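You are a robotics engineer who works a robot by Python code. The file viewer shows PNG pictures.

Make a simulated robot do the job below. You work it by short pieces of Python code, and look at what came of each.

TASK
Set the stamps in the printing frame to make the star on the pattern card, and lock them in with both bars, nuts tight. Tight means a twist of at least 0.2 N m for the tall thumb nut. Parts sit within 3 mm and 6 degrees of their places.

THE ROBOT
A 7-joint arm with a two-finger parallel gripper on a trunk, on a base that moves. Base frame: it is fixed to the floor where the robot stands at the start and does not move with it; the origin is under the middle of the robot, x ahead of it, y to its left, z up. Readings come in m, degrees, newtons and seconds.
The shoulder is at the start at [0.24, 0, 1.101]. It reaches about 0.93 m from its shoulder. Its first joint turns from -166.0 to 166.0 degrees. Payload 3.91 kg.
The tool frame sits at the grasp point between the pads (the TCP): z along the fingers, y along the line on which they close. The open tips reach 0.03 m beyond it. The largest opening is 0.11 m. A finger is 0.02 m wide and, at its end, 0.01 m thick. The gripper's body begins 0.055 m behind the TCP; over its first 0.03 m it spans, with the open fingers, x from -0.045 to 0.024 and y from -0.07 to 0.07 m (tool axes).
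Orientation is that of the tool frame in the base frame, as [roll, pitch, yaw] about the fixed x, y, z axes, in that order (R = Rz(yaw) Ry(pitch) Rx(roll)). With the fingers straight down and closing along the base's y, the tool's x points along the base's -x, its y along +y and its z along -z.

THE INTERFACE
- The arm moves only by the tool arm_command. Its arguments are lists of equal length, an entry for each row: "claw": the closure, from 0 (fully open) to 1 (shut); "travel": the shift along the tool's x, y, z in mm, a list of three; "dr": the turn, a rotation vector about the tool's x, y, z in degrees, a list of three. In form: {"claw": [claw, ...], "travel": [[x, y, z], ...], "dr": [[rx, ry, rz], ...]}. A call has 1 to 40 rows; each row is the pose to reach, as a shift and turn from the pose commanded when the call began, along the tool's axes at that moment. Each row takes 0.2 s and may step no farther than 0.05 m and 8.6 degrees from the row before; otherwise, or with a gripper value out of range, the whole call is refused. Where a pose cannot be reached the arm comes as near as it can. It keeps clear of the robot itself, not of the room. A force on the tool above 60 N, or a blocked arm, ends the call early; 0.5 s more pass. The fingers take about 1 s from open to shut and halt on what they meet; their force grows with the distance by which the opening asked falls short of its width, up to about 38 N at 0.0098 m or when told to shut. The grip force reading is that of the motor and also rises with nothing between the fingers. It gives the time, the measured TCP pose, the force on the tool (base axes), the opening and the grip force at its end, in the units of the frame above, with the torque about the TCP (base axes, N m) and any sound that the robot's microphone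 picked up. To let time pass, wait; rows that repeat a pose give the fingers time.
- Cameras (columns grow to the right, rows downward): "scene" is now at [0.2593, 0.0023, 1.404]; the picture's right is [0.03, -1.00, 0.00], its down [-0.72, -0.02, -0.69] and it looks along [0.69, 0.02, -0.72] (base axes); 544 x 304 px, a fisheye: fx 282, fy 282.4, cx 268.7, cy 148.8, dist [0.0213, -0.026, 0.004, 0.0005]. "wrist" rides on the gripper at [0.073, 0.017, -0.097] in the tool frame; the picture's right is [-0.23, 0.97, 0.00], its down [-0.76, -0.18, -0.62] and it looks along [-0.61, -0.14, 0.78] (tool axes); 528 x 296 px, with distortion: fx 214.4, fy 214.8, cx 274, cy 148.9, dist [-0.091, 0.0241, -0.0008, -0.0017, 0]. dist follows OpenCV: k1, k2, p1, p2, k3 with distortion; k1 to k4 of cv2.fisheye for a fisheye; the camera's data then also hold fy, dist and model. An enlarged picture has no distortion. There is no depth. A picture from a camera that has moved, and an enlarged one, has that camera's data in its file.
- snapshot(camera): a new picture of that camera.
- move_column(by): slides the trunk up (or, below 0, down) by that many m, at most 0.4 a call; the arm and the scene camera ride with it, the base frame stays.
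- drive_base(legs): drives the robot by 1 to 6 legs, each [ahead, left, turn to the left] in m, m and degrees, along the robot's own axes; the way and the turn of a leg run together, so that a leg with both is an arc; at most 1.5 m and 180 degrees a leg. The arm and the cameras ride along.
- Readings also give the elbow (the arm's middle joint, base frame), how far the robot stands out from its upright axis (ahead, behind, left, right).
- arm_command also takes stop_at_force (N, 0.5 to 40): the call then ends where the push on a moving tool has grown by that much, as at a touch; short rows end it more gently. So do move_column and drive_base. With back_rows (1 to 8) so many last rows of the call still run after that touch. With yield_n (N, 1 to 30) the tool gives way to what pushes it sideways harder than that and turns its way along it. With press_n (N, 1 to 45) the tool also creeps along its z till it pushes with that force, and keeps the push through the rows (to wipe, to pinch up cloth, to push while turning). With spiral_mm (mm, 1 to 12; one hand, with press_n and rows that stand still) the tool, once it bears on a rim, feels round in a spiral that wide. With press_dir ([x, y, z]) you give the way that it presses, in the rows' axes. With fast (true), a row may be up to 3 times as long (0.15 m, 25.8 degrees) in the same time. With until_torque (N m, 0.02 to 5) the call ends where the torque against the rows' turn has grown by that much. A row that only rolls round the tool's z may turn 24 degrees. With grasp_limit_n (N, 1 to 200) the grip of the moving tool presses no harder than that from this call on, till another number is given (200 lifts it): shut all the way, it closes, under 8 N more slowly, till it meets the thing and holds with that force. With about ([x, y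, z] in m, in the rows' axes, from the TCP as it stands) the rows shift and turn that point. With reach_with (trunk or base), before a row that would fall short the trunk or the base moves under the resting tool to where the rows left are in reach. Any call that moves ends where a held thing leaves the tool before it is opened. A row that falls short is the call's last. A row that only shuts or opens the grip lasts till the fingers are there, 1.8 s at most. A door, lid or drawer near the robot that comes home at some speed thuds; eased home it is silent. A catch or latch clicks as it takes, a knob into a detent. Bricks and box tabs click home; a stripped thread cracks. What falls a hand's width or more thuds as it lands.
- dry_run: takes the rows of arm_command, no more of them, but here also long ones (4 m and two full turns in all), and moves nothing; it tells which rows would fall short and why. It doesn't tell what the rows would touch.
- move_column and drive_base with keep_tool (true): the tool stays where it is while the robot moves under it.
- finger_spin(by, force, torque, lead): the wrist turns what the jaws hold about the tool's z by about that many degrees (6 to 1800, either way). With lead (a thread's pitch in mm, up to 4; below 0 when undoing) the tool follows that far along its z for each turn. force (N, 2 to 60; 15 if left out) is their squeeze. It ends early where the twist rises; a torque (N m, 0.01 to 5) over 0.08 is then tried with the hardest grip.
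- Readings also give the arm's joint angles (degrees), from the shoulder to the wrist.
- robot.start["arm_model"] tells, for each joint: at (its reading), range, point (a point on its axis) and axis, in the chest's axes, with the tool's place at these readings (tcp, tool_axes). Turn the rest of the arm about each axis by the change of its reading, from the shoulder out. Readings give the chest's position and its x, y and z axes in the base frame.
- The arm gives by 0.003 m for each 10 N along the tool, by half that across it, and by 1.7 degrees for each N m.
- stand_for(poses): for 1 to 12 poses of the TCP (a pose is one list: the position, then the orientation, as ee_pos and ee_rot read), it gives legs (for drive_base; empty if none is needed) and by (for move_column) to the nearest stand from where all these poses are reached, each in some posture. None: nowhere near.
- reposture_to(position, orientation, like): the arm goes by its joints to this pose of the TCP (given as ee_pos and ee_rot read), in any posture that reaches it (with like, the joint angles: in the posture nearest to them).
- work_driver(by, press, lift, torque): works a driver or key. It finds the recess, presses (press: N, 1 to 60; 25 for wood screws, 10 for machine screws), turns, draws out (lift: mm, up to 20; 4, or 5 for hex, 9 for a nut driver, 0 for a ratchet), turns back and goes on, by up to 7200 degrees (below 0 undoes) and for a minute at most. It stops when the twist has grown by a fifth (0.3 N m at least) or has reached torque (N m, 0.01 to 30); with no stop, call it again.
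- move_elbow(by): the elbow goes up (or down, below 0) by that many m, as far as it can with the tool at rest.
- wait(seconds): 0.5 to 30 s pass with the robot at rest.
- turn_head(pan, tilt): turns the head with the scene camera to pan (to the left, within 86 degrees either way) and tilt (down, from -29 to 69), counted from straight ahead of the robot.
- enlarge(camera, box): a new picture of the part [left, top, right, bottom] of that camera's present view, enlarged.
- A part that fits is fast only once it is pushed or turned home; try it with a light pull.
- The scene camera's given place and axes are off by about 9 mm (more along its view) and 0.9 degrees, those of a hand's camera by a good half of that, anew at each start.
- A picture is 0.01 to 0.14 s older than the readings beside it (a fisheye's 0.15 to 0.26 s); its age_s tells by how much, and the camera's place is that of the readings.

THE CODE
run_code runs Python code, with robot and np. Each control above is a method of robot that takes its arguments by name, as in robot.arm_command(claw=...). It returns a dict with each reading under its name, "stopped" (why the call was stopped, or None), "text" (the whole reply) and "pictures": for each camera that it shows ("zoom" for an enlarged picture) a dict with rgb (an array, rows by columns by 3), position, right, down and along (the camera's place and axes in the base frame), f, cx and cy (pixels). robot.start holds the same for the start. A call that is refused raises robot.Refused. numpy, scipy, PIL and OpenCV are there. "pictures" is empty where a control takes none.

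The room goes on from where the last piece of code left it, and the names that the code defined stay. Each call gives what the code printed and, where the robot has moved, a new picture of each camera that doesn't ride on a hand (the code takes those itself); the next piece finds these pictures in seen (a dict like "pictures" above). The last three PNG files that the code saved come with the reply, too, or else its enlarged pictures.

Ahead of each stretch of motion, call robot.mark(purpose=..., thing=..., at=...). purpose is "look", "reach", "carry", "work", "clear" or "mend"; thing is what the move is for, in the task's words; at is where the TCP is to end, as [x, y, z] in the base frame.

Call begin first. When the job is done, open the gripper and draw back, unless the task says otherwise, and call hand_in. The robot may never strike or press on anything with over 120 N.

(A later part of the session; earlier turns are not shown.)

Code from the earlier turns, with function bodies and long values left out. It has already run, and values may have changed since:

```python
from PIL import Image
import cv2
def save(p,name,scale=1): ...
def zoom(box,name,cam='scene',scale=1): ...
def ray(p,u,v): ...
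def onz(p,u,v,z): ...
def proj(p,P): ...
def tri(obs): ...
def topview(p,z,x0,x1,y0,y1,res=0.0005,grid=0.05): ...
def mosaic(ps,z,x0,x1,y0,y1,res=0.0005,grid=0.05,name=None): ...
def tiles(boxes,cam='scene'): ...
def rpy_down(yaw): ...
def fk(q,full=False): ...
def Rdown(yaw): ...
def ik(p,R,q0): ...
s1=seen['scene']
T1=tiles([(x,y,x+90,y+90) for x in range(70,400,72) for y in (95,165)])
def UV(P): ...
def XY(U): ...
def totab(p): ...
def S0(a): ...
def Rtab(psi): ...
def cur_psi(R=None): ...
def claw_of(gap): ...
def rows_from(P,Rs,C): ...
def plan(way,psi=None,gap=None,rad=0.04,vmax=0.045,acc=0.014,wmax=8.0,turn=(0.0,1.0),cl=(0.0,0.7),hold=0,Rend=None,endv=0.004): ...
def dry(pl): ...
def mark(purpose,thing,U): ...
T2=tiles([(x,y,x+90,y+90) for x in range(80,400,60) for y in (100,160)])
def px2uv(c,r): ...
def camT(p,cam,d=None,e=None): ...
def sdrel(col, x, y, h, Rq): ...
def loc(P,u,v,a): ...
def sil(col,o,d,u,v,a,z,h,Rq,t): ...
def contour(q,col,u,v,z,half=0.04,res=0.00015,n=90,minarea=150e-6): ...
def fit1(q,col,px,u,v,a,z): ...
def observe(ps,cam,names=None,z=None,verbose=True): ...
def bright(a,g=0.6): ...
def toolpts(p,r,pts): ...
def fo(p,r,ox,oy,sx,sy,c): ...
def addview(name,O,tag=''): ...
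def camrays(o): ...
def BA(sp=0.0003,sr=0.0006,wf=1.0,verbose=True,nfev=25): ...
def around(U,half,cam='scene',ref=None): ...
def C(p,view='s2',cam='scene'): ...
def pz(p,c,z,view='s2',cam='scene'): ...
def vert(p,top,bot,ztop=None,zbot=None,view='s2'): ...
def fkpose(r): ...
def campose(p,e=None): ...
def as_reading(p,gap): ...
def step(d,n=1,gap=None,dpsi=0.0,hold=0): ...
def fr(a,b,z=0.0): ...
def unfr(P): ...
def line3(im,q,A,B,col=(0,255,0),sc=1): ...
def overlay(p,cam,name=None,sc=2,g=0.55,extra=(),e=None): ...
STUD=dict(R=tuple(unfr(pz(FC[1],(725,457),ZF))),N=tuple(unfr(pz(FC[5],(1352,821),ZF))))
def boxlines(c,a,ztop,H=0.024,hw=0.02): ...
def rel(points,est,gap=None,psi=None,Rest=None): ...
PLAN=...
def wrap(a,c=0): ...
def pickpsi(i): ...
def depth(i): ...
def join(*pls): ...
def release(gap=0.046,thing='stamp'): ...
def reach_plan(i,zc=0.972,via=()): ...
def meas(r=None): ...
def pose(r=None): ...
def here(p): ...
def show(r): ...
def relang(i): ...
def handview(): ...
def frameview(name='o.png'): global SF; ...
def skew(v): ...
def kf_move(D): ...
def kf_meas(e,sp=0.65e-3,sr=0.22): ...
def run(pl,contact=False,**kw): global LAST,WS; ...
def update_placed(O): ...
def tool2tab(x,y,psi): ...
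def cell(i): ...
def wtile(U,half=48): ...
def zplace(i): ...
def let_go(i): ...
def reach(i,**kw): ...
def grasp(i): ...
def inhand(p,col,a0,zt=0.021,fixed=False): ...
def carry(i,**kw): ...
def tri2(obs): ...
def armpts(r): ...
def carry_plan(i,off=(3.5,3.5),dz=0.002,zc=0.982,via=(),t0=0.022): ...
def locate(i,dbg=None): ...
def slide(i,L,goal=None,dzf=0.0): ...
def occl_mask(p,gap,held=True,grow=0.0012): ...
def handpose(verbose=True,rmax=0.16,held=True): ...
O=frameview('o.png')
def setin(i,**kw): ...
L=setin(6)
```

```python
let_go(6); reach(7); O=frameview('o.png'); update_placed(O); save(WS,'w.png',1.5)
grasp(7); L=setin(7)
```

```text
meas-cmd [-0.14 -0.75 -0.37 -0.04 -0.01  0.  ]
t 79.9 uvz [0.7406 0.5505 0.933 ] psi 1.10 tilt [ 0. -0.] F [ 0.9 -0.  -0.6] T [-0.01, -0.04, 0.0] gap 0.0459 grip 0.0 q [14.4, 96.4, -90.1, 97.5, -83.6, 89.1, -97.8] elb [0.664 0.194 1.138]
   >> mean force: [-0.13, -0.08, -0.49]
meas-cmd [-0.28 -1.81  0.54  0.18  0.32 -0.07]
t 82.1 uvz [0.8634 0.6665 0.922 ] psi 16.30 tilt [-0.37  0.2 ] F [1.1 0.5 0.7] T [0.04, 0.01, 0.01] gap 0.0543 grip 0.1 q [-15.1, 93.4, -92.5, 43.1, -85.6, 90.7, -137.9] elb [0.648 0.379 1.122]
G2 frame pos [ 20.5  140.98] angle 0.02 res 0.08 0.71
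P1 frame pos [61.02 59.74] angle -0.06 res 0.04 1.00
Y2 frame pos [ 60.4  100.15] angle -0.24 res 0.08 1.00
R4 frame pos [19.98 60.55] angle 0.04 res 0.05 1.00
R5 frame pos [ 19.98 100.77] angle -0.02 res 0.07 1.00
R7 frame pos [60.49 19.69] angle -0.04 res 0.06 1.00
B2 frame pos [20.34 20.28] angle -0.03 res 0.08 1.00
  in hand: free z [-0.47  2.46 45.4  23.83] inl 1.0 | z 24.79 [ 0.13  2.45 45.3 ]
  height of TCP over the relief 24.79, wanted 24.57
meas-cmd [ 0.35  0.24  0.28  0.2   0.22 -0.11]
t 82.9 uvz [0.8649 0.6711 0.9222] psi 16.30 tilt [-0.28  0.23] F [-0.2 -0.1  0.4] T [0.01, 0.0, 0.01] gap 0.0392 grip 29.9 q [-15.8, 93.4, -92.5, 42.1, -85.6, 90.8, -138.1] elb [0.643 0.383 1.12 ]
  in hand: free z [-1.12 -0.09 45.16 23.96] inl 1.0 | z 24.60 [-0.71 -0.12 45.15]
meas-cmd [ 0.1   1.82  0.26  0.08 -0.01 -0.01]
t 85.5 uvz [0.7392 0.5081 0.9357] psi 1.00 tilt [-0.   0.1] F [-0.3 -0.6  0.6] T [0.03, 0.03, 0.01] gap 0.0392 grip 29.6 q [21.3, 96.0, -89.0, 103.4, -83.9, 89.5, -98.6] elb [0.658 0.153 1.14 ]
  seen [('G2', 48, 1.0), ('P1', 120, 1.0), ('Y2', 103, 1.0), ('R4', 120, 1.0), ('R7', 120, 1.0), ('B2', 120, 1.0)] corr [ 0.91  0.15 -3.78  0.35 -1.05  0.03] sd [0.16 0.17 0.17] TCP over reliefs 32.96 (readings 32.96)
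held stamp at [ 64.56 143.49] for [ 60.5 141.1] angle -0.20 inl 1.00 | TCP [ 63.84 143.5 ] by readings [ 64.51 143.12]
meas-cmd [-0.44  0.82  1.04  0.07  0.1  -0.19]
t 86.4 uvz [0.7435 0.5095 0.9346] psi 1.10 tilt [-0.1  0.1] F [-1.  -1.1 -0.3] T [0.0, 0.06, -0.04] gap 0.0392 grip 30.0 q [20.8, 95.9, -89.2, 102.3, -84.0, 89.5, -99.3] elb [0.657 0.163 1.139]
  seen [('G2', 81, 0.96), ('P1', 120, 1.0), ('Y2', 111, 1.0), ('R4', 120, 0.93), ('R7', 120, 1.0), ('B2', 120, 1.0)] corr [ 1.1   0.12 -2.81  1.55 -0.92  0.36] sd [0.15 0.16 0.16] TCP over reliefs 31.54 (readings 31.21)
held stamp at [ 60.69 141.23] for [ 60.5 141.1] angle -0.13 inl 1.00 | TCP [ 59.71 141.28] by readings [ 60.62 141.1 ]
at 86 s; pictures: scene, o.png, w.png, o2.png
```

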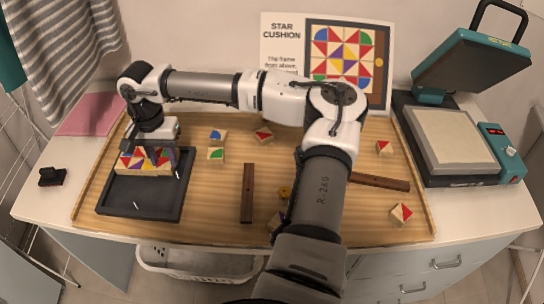

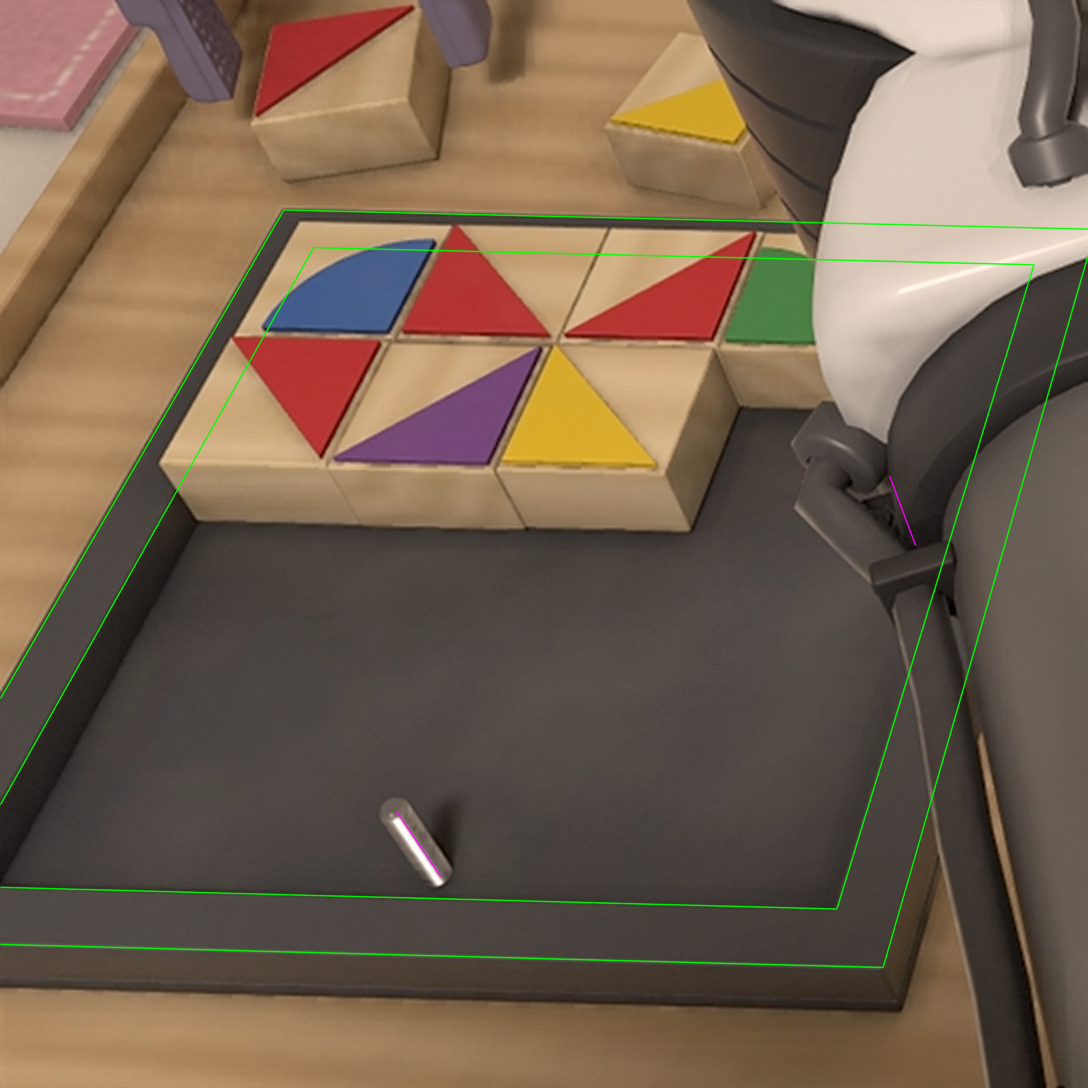

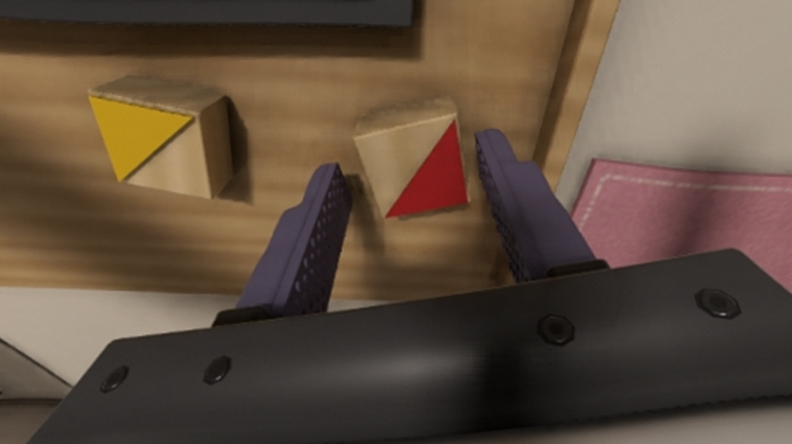

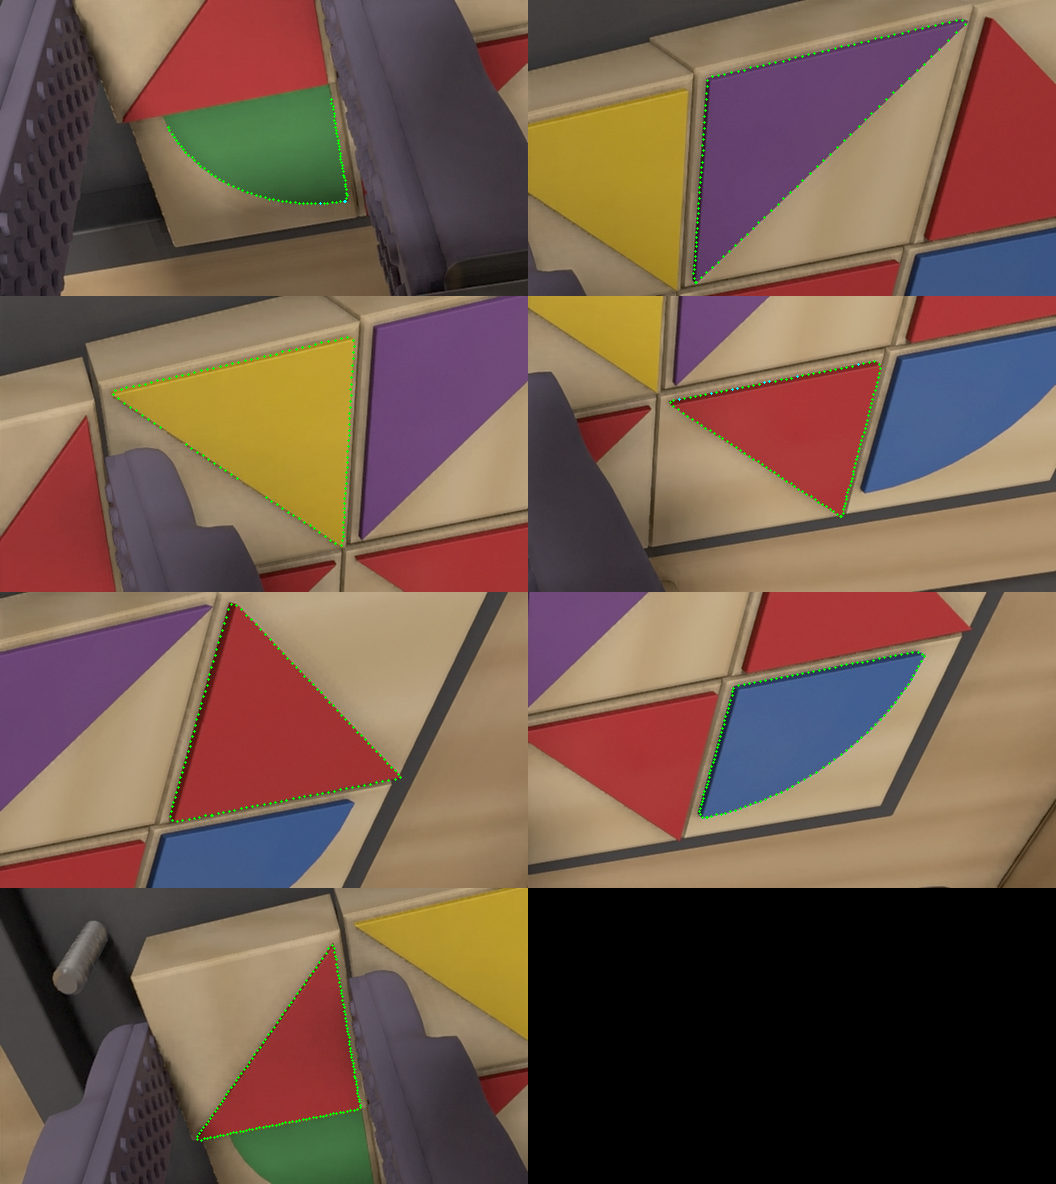

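```python
SV={}
def keep_stud(name,which,held=True):
    e,P,R,_,_=handpose(verbose=False,held=held); p=wtile(fr(*STUD[which],0.89),half=44); SV[name]=dict(p=p,e=e,which=which)
keep_stud('a','R')
let_go(7); reach(8); O=frameview('o.png'); update_placed(O)
grasp(8); L=setin(8); save(WS,'o2.png',1.5)
```

```text
meas-cmd [-0.32  0.83  1.03  0.06  0.11 -0.25]
t 87.2 uvz [0.7436 0.5095 0.9346] psi 1.00 tilt [-0.1  0.1] F [0.4 0.2 0.6] T [-0.02, 0.0, 0.04] gap 0.0457 grip 0.0 q [20.8, 95.9, -89.2, 102.3, -84.0, 89.5, -99.2] elb [0.657 0.163 1.139]
   >> mean force: [-0.33, 0.03, -0.13]
meas-cmd [-0.87  0.51  0.18  0.18 -0.12 -0.07]
t 89.9 uvz [0.8683 0.277  0.9188] psi -54.90 tilt [0.16 0.12] F [-0.1 -0.1 -0.3] T [0.01, 0.04, 0.04] gap 0.0537 grip 0.0 q [42.5, 95.5, -92.1, 89.7, -84.5, 87.8, -77.8] elb [0.599 0.035 1.132]
R1 frame pos [ 60.26 141.53] angle 0.05 res 0.05 1.00
G2 frame pos [ 20.04 141.04] angle -0.17 res 0.05 1.00
P1 frame pos [60.97 59.86] angle -0.08 res 0.04 1.00
Y2 frame pos [ 60.4  100.26] angle -0.11 res 0.07 1.00
R4 frame pos [19.96 60.66] angle 0.06 res 0.06 1.00
R5 frame pos [ 19.94 100.9 ] angle -0.09 res 0.05 1.00
R7 frame pos [60.46 19.83] angle -0.04 res 0.06 1.00
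B2 frame pos [20.31 20.39] angle -0.03 res 0.08 1.00
  in hand: free z [  -0.5     0.82 -135.     21.27] inl 0.99 | z 21.55 [  -0.36    0.77 -135.  ]
  height of TCP over the relief 21.55, wanted 21.57
meas-cmd [ 0.13 -0.47  1.02  0.11 -0.16 -0.03]
t 90.9 uvz [0.8706 0.2768 0.9186] psi -54.90 tilt [0.16 0.12] F [0.5 0.  1.7] T [0.0, -0.03, 0.0] gap 0.0389 grip 30.6 q [42.4, 95.5, -92.1, 89.4, -84.5, 87.8, -77.9] elb [0.597 0.034 1.134]
  in hand: free z [  -0.63    0.37 -134.93   20.97] inl 0.89 | z 21.86 [  -0.23    0.26 -134.88]
meas-cmd [ 0.23  0.26 -0.98 -0.2   0.13 -0.12]
t 94.2 uvz [0.697  0.6262 0.9247] psi 0.90 tilt [-0.1 -0.2] F [ 0.6  0.1 -1.1] T [-0.01, 0.0, 0.0] gap 0.0389 grip 30.9 q [3.3, 96.6, -91.7, 94.3, -83.5, 88.0, -89.9] elb [0.668 0.267 1.14 ]
  seen [('R1', 70, 0.71), ('Y2', 79, 0.75), ('R7', 81, 0.96)] corr [ 0.41 -0.17 -2.1   2.44 -0.36  0.36] sd [0.28 0.28 0.32] TCP over reliefs 23.63 (readings 23.26)
held stamp at [103.65  23.72] for [100.8  20.2] angle -0.15 inl 0.96 | TCP [103.34  23.83] by readings [105.23  23.51]
meas-cmd [ 0.17  0.45  0.6  -0.22  0.1  -0.27]
t 95.1 uvz [0.6996 0.6304 0.9245] psi 0.90 tilt [-0.1 -0.2] F [0.6 0.4 0.2] T [-0.03, 0.03, -0.01] gap 0.0389 grip 31.2 q [2.7, 96.4, -91.9, 93.3, -83.6, 88.0, -90.4] elb [0.667 0.27  1.141]
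  seen [('R1', 73, 1.0), ('Y2', 82, 1.0), ('R7', 80, 0.96)] corr [ 0.83  0.1  -2.6   2.65 -0.36 -0.5 ] sd [0.26 0.26 0.28] TCP over reliefs 21.65 (readings 22.17)
held stamp at [100.22  20.51] for [100.8  20.2] angle -0.18 inl 0.97 | TCP [99.95 20.58] by readings [102.28  19.92]
at 95 s; pictures: scene, o.png, o2.png
```

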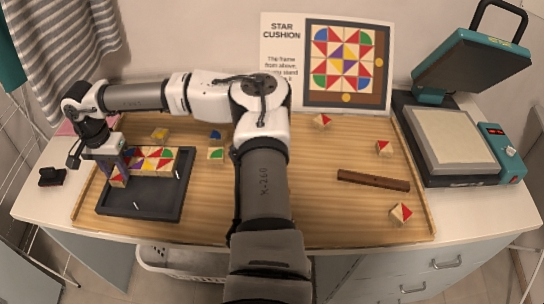

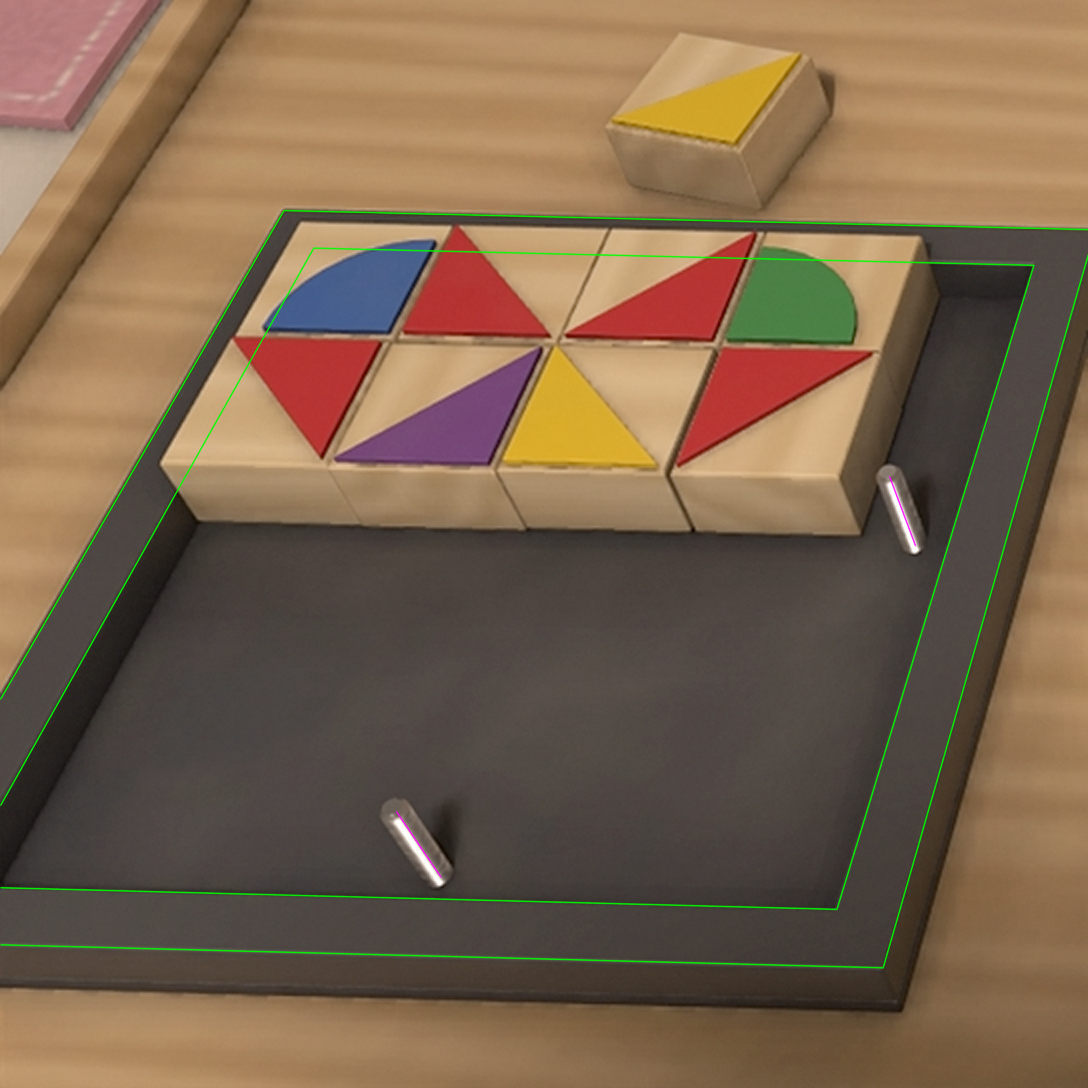

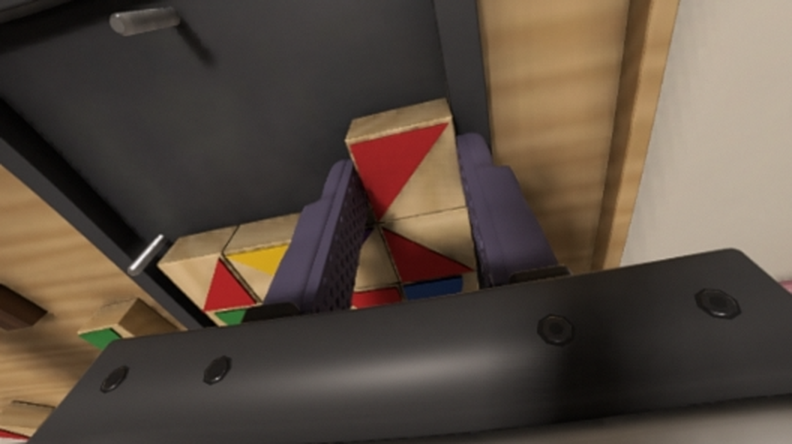

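```python
keep_stud('b','N'); keep_stud('c','R')
let_go(8); reach(9); O=frameview('o.png'); update_placed(O)
grasp(9); L=setin(9); save(WS,'o2.png',1.5)
```

```text
meas-cmd [ 0.17  0.46  0.6  -0.21  0.1  -0.27]
t 95.9 uvz [0.6996 0.6304 0.9245] psi 0.90 tilt [-0.1 -0.2] F [-0.1  0.6 -0.3] T [0.03, 0.0, -0.03] gap 0.0462 grip 0.1 q [2.7, 96.4, -91.9, 93.3, -83.6, 88.0, -90.4] elb [0.667 0.27  1.141]
   >> mean force: [0.23, -0.09, -0.07]
meas-cmd [ 0.5  -0.4  -1.62  0.04 -0.12 -0.16]
t 99.5 uvz [0.859  0.5653 0.9199] psi -101.00 tilt [0.22 0.06] F [ 0.6 -0.7  0.6] T [0.0, 0.0, 0.0] gap 0.054 grip 0.1 q [4.7, 97.6, -96.8, 68.8, -80.5, 86.4, -15.3] elb [0.671 0.258 1.14 ]
R1 frame pos [ 60.16 141.56] angle 0.07 res 0.05 1.00
G2 frame pos [ 19.98 141.12] angle -0.16 res 0.05 1.00
R2 frame pos [100.63  20.34] angle -0.17 res 0.06 1.00
P1 frame pos [60.76 59.92] angle -0.26 res 0.04 1.00
Y2 frame pos [ 60.27 100.32] angle -0.11 res 0.08 1.00
R4 frame pos [19.8  60.72] angle 0.04 res 0.05 1.00
R5 frame pos [ 19.85 100.96] angle -0.12 res 0.05 1.00
R7 frame pos [60.38 19.92] angle 0.00 res 0.06 1.00
B2 frame pos [20.2  20.44] angle 0.04 res 0.09 1.00
  in hand: free z [ -0.43  -1.47 -44.88  24.41] inl 0.67 | z 23.47 [ -1.1   -1.22 -45.2 ]
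  height of TCP over the relief 23.47, wanted 24.57
meas-cmd [ 0.63 -0.78 -0.06  0.01 -0.14 -0.19]
t 100.2 uvz [0.8579 0.5658 0.9216] psi -101.00 tilt [0.12 0.08] F [ 1.1 -0.1  0.7] T [-0.01, -0.02, -0.02] gap 0.0387 grip 30.6 q [4.6, 97.8, -96.7, 68.9, -80.4, 86.6, -15.1] elb [0.67  0.258 1.143]
  in hand: free z [ -0.46  -0.2  -45.6   25.51] inl 0.68 | z 24.75 [ -1.     0.   -45.22]
meas-cmd [ 1.18  0.82  0.47  0.1  -0.11  0.03]
t 104.0 uvz [0.6986 0.587  0.935 ] psi 1.50 tilt [0.1 0.1] F [-0.  -0.3 -0.7] T [0.0, 0.01, 0.02] gap 0.0387 grip 29.8 q [9.8, 97.1, -89.8, 100.3, -83.1, 88.8, -90.6] elb [0.665 0.226 1.14 ]
  seen [('R2', 81, 1.0), ('P1', 79, 1.0), ('Y2', 75, 0.84)] corr [ 0.13  0.18 -0.85  0.69  0.02 -0.26] sd [0.21 0.23 0.26] TCP over reliefs 32.81 (readings 33.08)
held stamp at [103.34  62.94] for [100.8  60.5] angle 0.27 inl 0.78 | TCP [102.42  63.08] by readings [103.89  63.22]
meas-cmd [-0.17  0.95  0.95  0.12 -0.05  0.27]
t 105.0 uvz [0.7006 0.5899 0.9342] psi 1.40 tilt [0.1 0.1] F [-1.   0.2  0.3] T [0.0, -0.05, -0.03] gap 0.0387 grip 30.6 q [9.4, 97.0, -90.0, 99.7, -83.2, 88.7, -90.9] elb [0.665 0.227 1.142]
  seen [('R2', 83, 1.0), ('P1', 78, 1.0), ('Y2', 75, 0.91)] corr [ 0.17  0.18 -1.7   1.68 -0.1  -0.15] sd [0.21 0.23 0.27] TCP over reliefs 31.19 (readings 31.36)
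held stamp at [101.37  60.59] for [100.8  60.5] angle 0.28 inl 1.00 | TCP [100.39  60.81] by readings [101.81  60.68]
at 105 s; pictures: scene, o.png, o2.png
```

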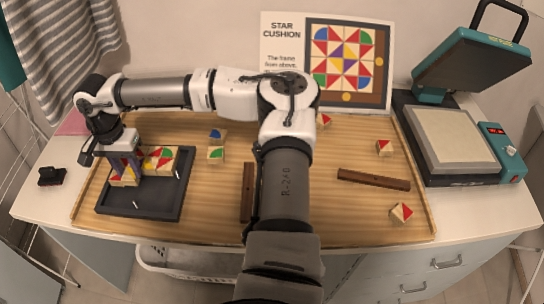

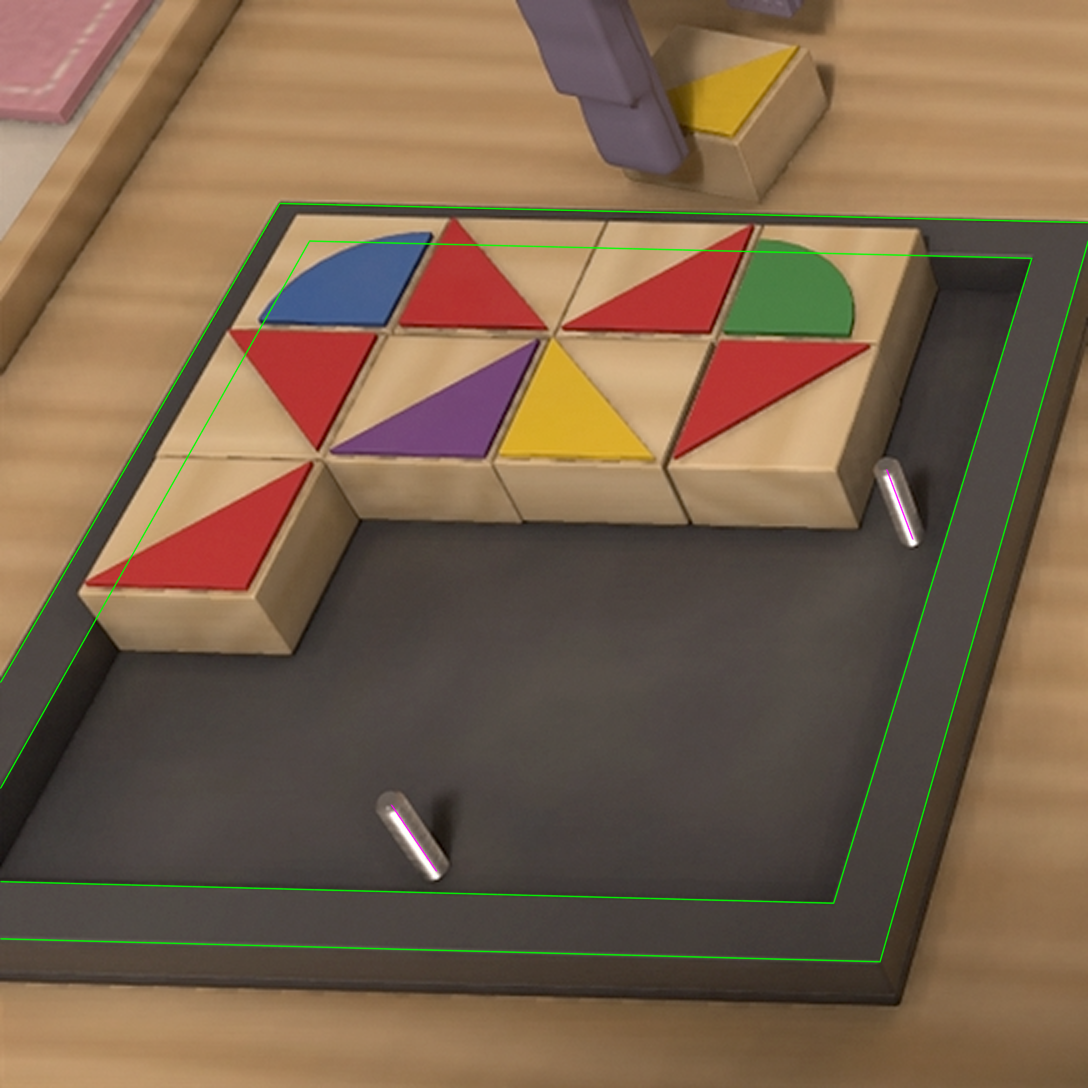

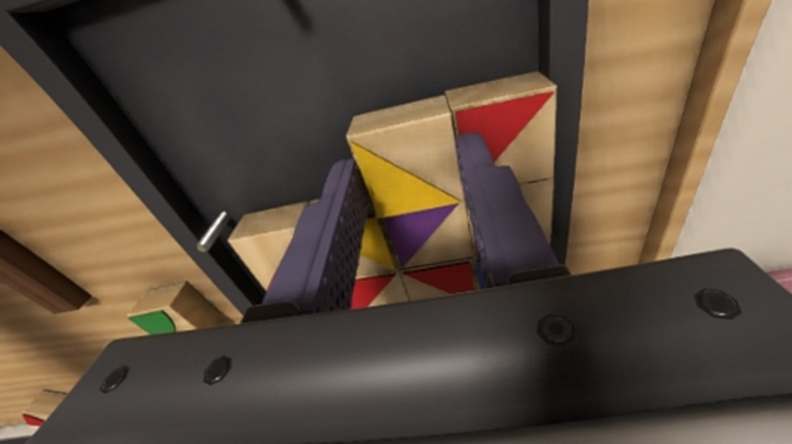

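```python
let_go(9); reach(10); O=frameview('o.png'); update_placed(O); save(WS,'w.png',1.5)
grasp(10); L=setin(10); save(WS,'o2.png',1.5)
```

```text
meas-cmd [ 0.13  0.84  0.58  0.12 -0.13 -0.22]
t 106.0 uvz [0.7007 0.5899 0.9342] psi 0.90 tilt [0.1 0. ] F [0.7 0.2 0. ] T [0.02, 0.0, 0.02] gap 0.0459 grip 0.1 q [9.4, 97.0, -90.0, 99.7, -83.2, 88.7, -90.4] elb [0.668 0.229 1.142]
   >> mean force: [-0.01, -0.13, 0.03]
meas-cmd [-0.52 -0.94 -0.11 -0.13  0.09 -0.06]
t 110.2 uvz [0.6093 0.2274 0.9205] psi -122.90 tilt [-0.05 -0.08] F [-0.2 -0.6  0.5] T [0.0, 0.02, 0.01] gap 0.0539 grip 0.0 q [76.2, 103.5, -88.6, 141.7, -80.4, 80.6, 8.0] elb [ 0.43  -0.08   1.181]
R1 frame pos [ 60.14 141.66] angle 0.09 res 0.05 1.00
Y1 frame pos [100.49  60.78] angle 0.08 res 0.07 1.00
G2 frame pos [ 19.93 141.17] angle -0.06 res 0.04 1.00
R2 frame pos [100.68  20.21] angle 0.05 res 0.06 1.00
P1 frame pos [60.32 59.9 ] angle 0.01 res 0.04 1.00
Y2 frame pos [ 60.28 100.37] angle -0.09 res 0.08 1.00
R4 frame pos [19.79 60.71] angle 0.05 res 0.06 1.00
R5 frame pos [ 19.84 100.99] angle -0.10 res 0.05 1.00
R7 frame pos [60.35 19.9 ] angle 0.06 res 0.05 1.00
B2 frame pos [20.17 20.44] angle -0.02 res 0.07 1.00
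  in hand: free z [-1.05 -0.63 45.27 24.81] inl 1.0 | z 24.38 [-1.32 -0.6  45.26]
  height of TCP over the relief 24.38, wanted 24.57
meas-cmd [ 0.05 -0.38  0.2  -0.13  0.12 -0.05]
t 111.1 uvz [0.6109 0.2291 0.9219] psi -122.90 tilt [-0.05 -0.08] F [-0.1  0.6  1. ] T [-0.01, 0.02, -0.03] gap 0.0388 grip 30.2 q [75.9, 103.5, -88.6, 141.5, -80.4, 80.5, 8.2] elb [ 0.431 -0.081  1.178]
  in hand: free z [ 0.74  0.01 45.2  24.37] inl 0.98 | z 24.65 [ 0.92 -0.01 45.2 ]
meas-cmd [ 0.04  0.04  0.8   0.09 -0.18 -0.11]
t 115.6 uvz [0.697  0.5461 0.9369] psi 0.90 tilt [0.2 0.1] F [-0.4  0.9 -1.3] T [0.0, 0.0, 0.02] gap 0.0388 grip 30.4 q [16.3, 97.0, -88.7, 106.2, -83.0, 89.2, -90.7] elb [0.664 0.185 1.143]
  seen [('R1', 79, 0.87), ('Y1', 67, 1.0), ('R2', 120, 1.0), ('Y2', 39, 1.0), ('R7', 101, 1.0)] corr [ 0.61 -0.31 -3.09  1.63  0.1   0.86] sd [0.18 0.22 0.19] TCP over reliefs 34.15 (readings 33.27)
held stamp at [104.15 104.37] for [100.8 100.8] angle -0.29 inl 0.97 | TCP [105.11 104.43] by readings [106.5  103.96]
meas-cmd [-0.38  0.69  1.09  0.04 -0.06  0.11]
t 116.5 uvz [0.7    0.5501 0.9331] psi 1.40 tilt [-0.   0.1] F [-0.3 -0.8  1. ] T [0.01, 0.01, -0.01] gap 0.0388 grip 30.1 q [15.6, 96.7, -89.1, 105.3, -83.4, 89.0, -91.4] elb [0.664 0.19  1.138]
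  seen [('R1', 54, 1.0), ('R2', 120, 1.0), ('Y2', 79, 1.0), ('R7', 94, 1.0)] corr [ 0.89 -0.39 -3.34  1.49 -0.28  0.56] sd [0.18 0.21 0.18] TCP over reliefs 30.71 (readings 30.14)
held stamp at [101.33 100.26] for [100.8 100.8] angle 0.22 inl 1.00 | TCP [102.27 100.28] by readings [103.24 100.1 ]
at 117 s; pictures: scene, o.png, w.png, o2.png
```

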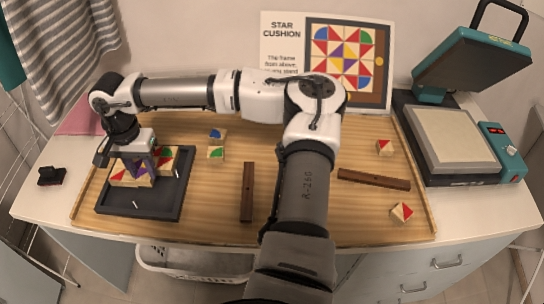

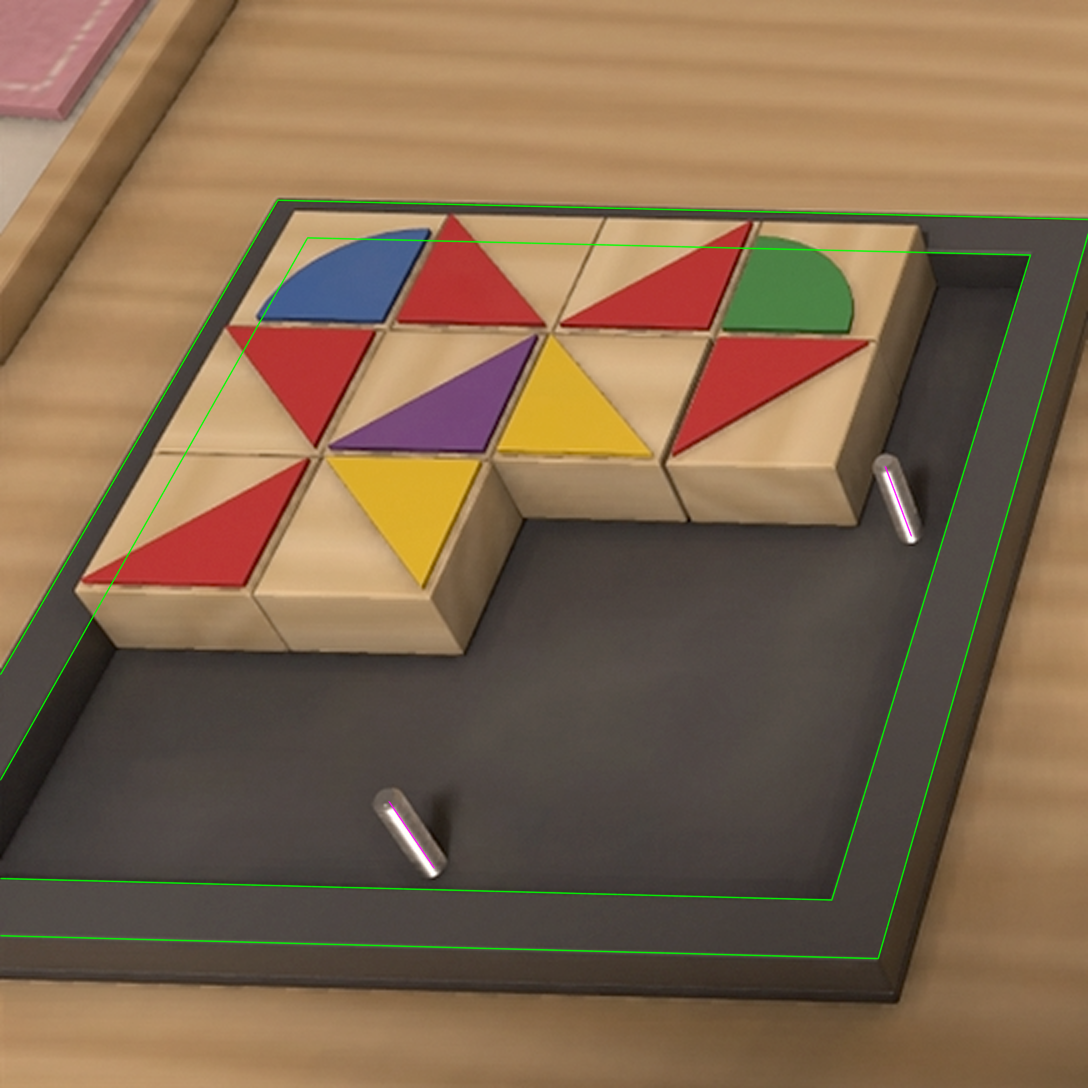

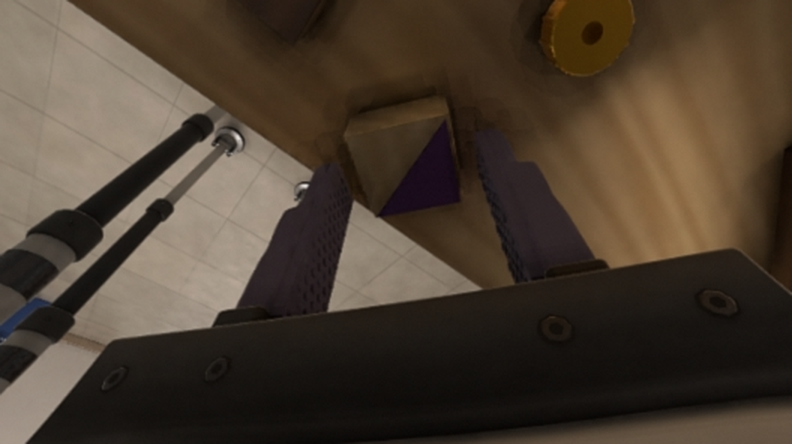

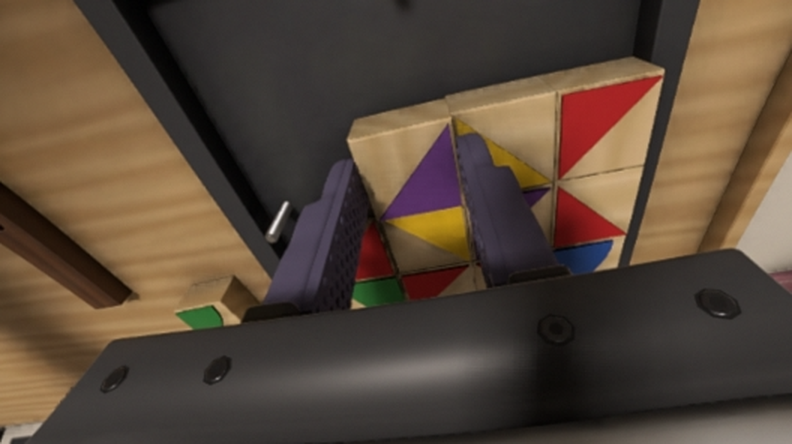

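```python
BARV={}
e,_,_,_,_=handpose(verbose=False); BARV['a']=dict(p=tiles([(0,115,120,215)],'wrist')[0],e=e)
let_go(10); reach(11); O=frameview('o.png'); update_placed(O); save(WS,'w.png',1.5)
BARV['b']=dict(p=tiles([(60,20,220,130)],'wrist')[0],e=None)
grasp(11); L=setin(11,t0=0.08)
Image.fromarray(bright(np.vstack([BARV[k]['p']['rgb'] for k in 'ab']),0.6)).resize((1056,1184),Image.LANCZOS).save('o2.png')
```

```text
meas-cmd [-0.31  0.42  1.32  0.18 -0.06  0.16]
t 117.5 uvz [0.6998 0.55   0.933 ] psi 1.40 tilt [-0.   0.2] F [-0.  -0.3  3.2] T [0.03, 0.02, -0.01] gap 0.0457 grip 0.0 q [15.7, 96.7, -89.1, 105.3, -83.4, 88.9, -91.4] elb [0.664 0.19  1.138]
   >> mean force: [-0.21, -1.02, 2.51]
meas-cmd [-0.22  1.03 -0.29  0.19  0.12 -0.03]
t 121.7 uvz [ 0.8408 -0.0482  0.9221] psi -90.20 tilt [-0.1  0.2] F [ 0.2 -0.5  0.6] T [0.02, 0.0, 0.01] gap 0.0526 grip 0.0 q [67.9, 94.3, -91.1, 76.2, -85.3, 90.0, -81.4] elb [ 0.482 -0.068  1.124]
R1 frame pos [ 60.3  141.53] angle 0.07 res 0.05 1.00
Y1 frame pos [101.44  61.66] angle -0.23 res 0.12 0.76
G2 frame pos [ 20.1  141.04] angle -0.16 res 0.04 1.00
R2 frame pos [100.82  19.66] angle 0.00 res 0.06 1.00
P1 frame pos [60.45 59.83] angle 0.07 res 0.04 1.00
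P2 frame pos [101.5  102.97] angle 0.30 res 0.14 1.00
Y2 frame pos [ 60.39 100.29] angle -0.19 res 0.08 1.00
R4 frame pos [19.98 60.67] angle 0.02 res 0.05 1.00
R5 frame pos [ 20.02 100.9 ] angle -0.12 res 0.06 1.00
R7 frame pos [60.54 19.87] angle 0.02 res 0.05 1.00
B2 frame pos [20.39 20.39] angle 0.04 res 0.07 1.00
  in hand: free z [  0.76   0.39 134.97  24.61] inl 0.94 | z 24.24 [  0.58   0.41 134.97]
  height of TCP over the relief 24.24, wanted 24.57
meas-cmd [-0.51  0.09  0.05  0.17  0.05  0.03]
t 122.7 uvz [ 0.8409 -0.0492  0.922 ] psi -90.20 tilt [-0.1  0.2] F [-0.3 -0.6  0.9] T [0.02, 0.02, 0.01] gap 0.0388 grip 30.2 q [67.8, 94.3, -91.1, 75.9, -85.3, 90.1, -81.6] elb [ 0.482 -0.068  1.124]
  in hand: free z [ -0.42   0.14 135.12  24.29] inl 0.82 | z 24.61 [ -0.28   0.13 135.17]
meas-cmd [ 0.09  1.8  -0.19 -0.    0.16 -0.27]
t 126.7 uvz [0.6986 0.5064 0.9353] psi 0.80 tilt [-0.1 -0. ] F [-0.5 -0.  -0.9] T [0.0, 0.03, 0.02] gap 0.0388 grip 30.6 q [22.5, 96.4, -88.6, 110.4, -83.3, 89.1, -92.6] elb [0.654 0.147 1.14 ]
  seen [('R1', 68, 0.68), ('Y1', 120, 0.33), ('R2', 120, 1.0), ('P1', 106, 1.0), ('P2', 84, 1.0), ('Y2', 64, 1.0), ('R7', 120, 1.0)] corr [ 0.25  0.07 -1.23  1.74 -1.34 -0.05] sd [0.18 0.19 0.23] TCP over reliefs 32.63 (readings 32.69)
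held stamp at [103.72 143.42] for [100.8 141.1] angle -0.43 inl 1.00 | TCP [103.22 143.39] by readings [105.24 143.37]
meas-cmd [-0.24  0.78  0.39  0.01  0.32 -0.21]
t 127.6 uvz [0.7019 0.5095 0.9338] psi 1.20 tilt [-0.3  -0.01] F [0.2 0.1 0.3] T [0.04, -0.01, -0.01] gap 0.0388 grip 30.3 q [22.1, 96.3, -88.8, 109.8, -83.4, 89.0, -93.4] elb [0.655 0.152 1.139]
  seen [('R1', 115, 0.75), ('Y1', 120, 0.67), ('R2', 120, 1.0), ('P1', 104, 1.0), ('P2', 84, 0.04), ('R7', 120, 1.0)] corr [ 0.4   0.02 -2.75  2.12  0.44  0.28] sd [0.17 0.2  0.19] TCP over reliefs 31.40 (readings 31.13)
held stamp at [101.37 141.55] for [100.8 141.1] angle 0.05 inl 1.00 | TCP [100.8  141.56] by readings [102.37 141.45]
at 128 s; pictures: scene, o.png, w.png, o2.png
```

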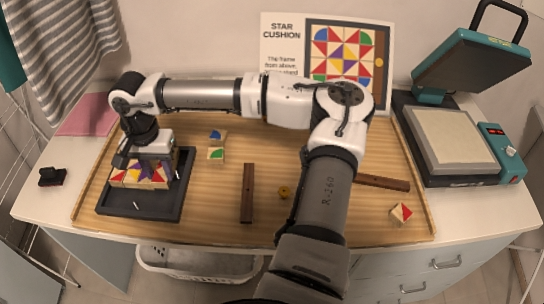

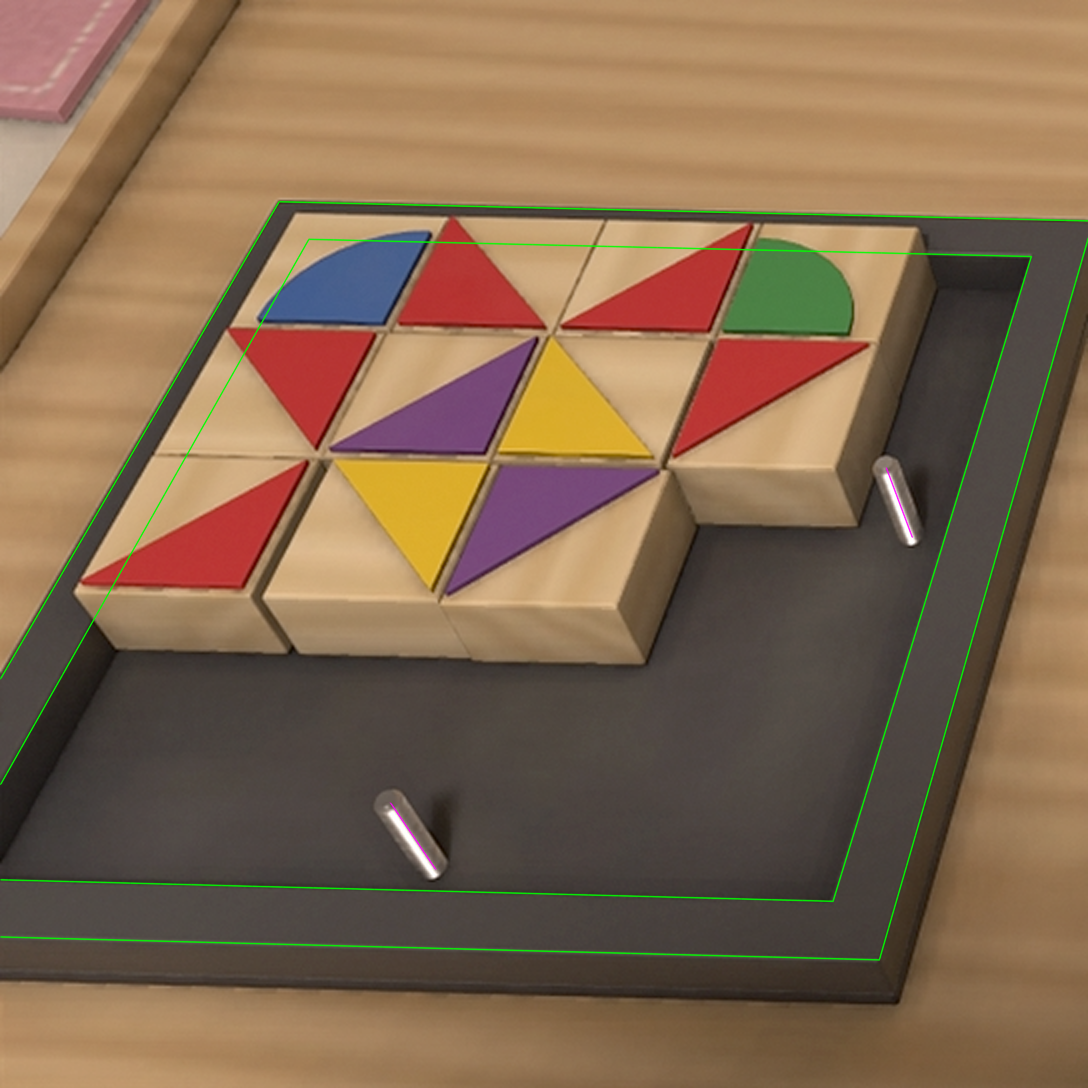

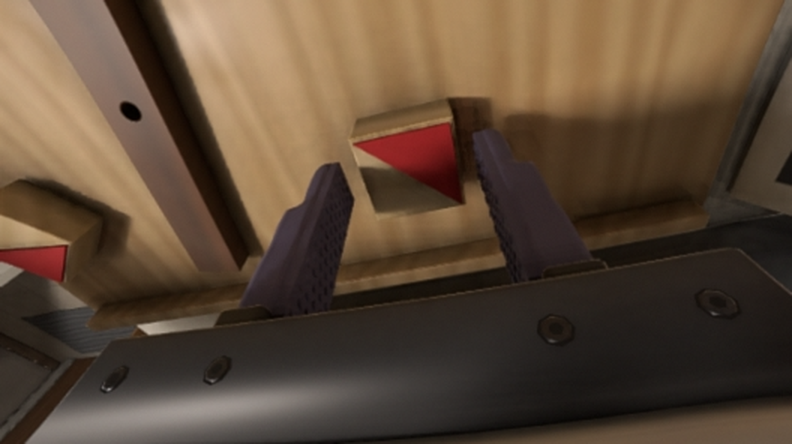

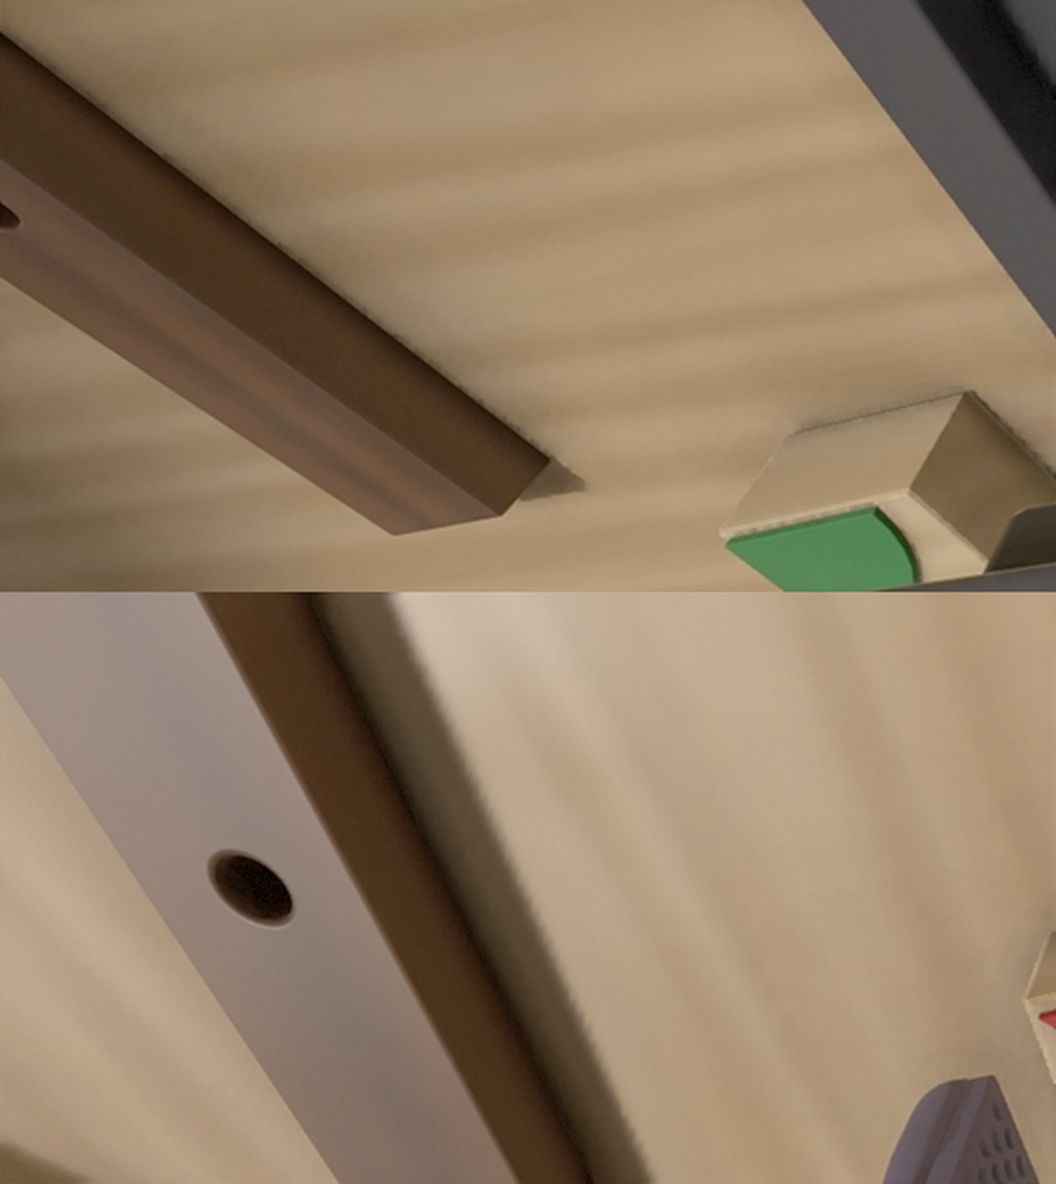

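```python
keep_stud('d','R')
ims=[]
for k in 'adcb':
    s=SV[k]; q=camT(s['p'],'wrist',None,s['e']); im=cv2.resize(bright(s['p']['rgb'],0.6),None,fx=1.5,fy=1.5,interpolation=cv2.INTER_CUBIC); ims.append(im)
Image.fromarray(np.vstack([np.hstack(ims[:2]),np.hstack(ims[2:])])).save('o.png')
ZB=0.886
zb1=[totab_ for totab_ in T2]
_=mosaic([C(p) for p in T2],ZB,0.60,0.79,0.20,0.33,res=0.0002,grid=0.02,name='b1.png')
_=mosaic([C(p,'s1') for p in T1 if 250<proj(s1,onz(p,272,272,0.886))[0][0]],ZB,0.68,0.78,-0.10,0.12,res=0.0002,grid=0.02,name='b2.png')
```

```text
at 128 s; pictures: o.png, b1.png, b2.png
```

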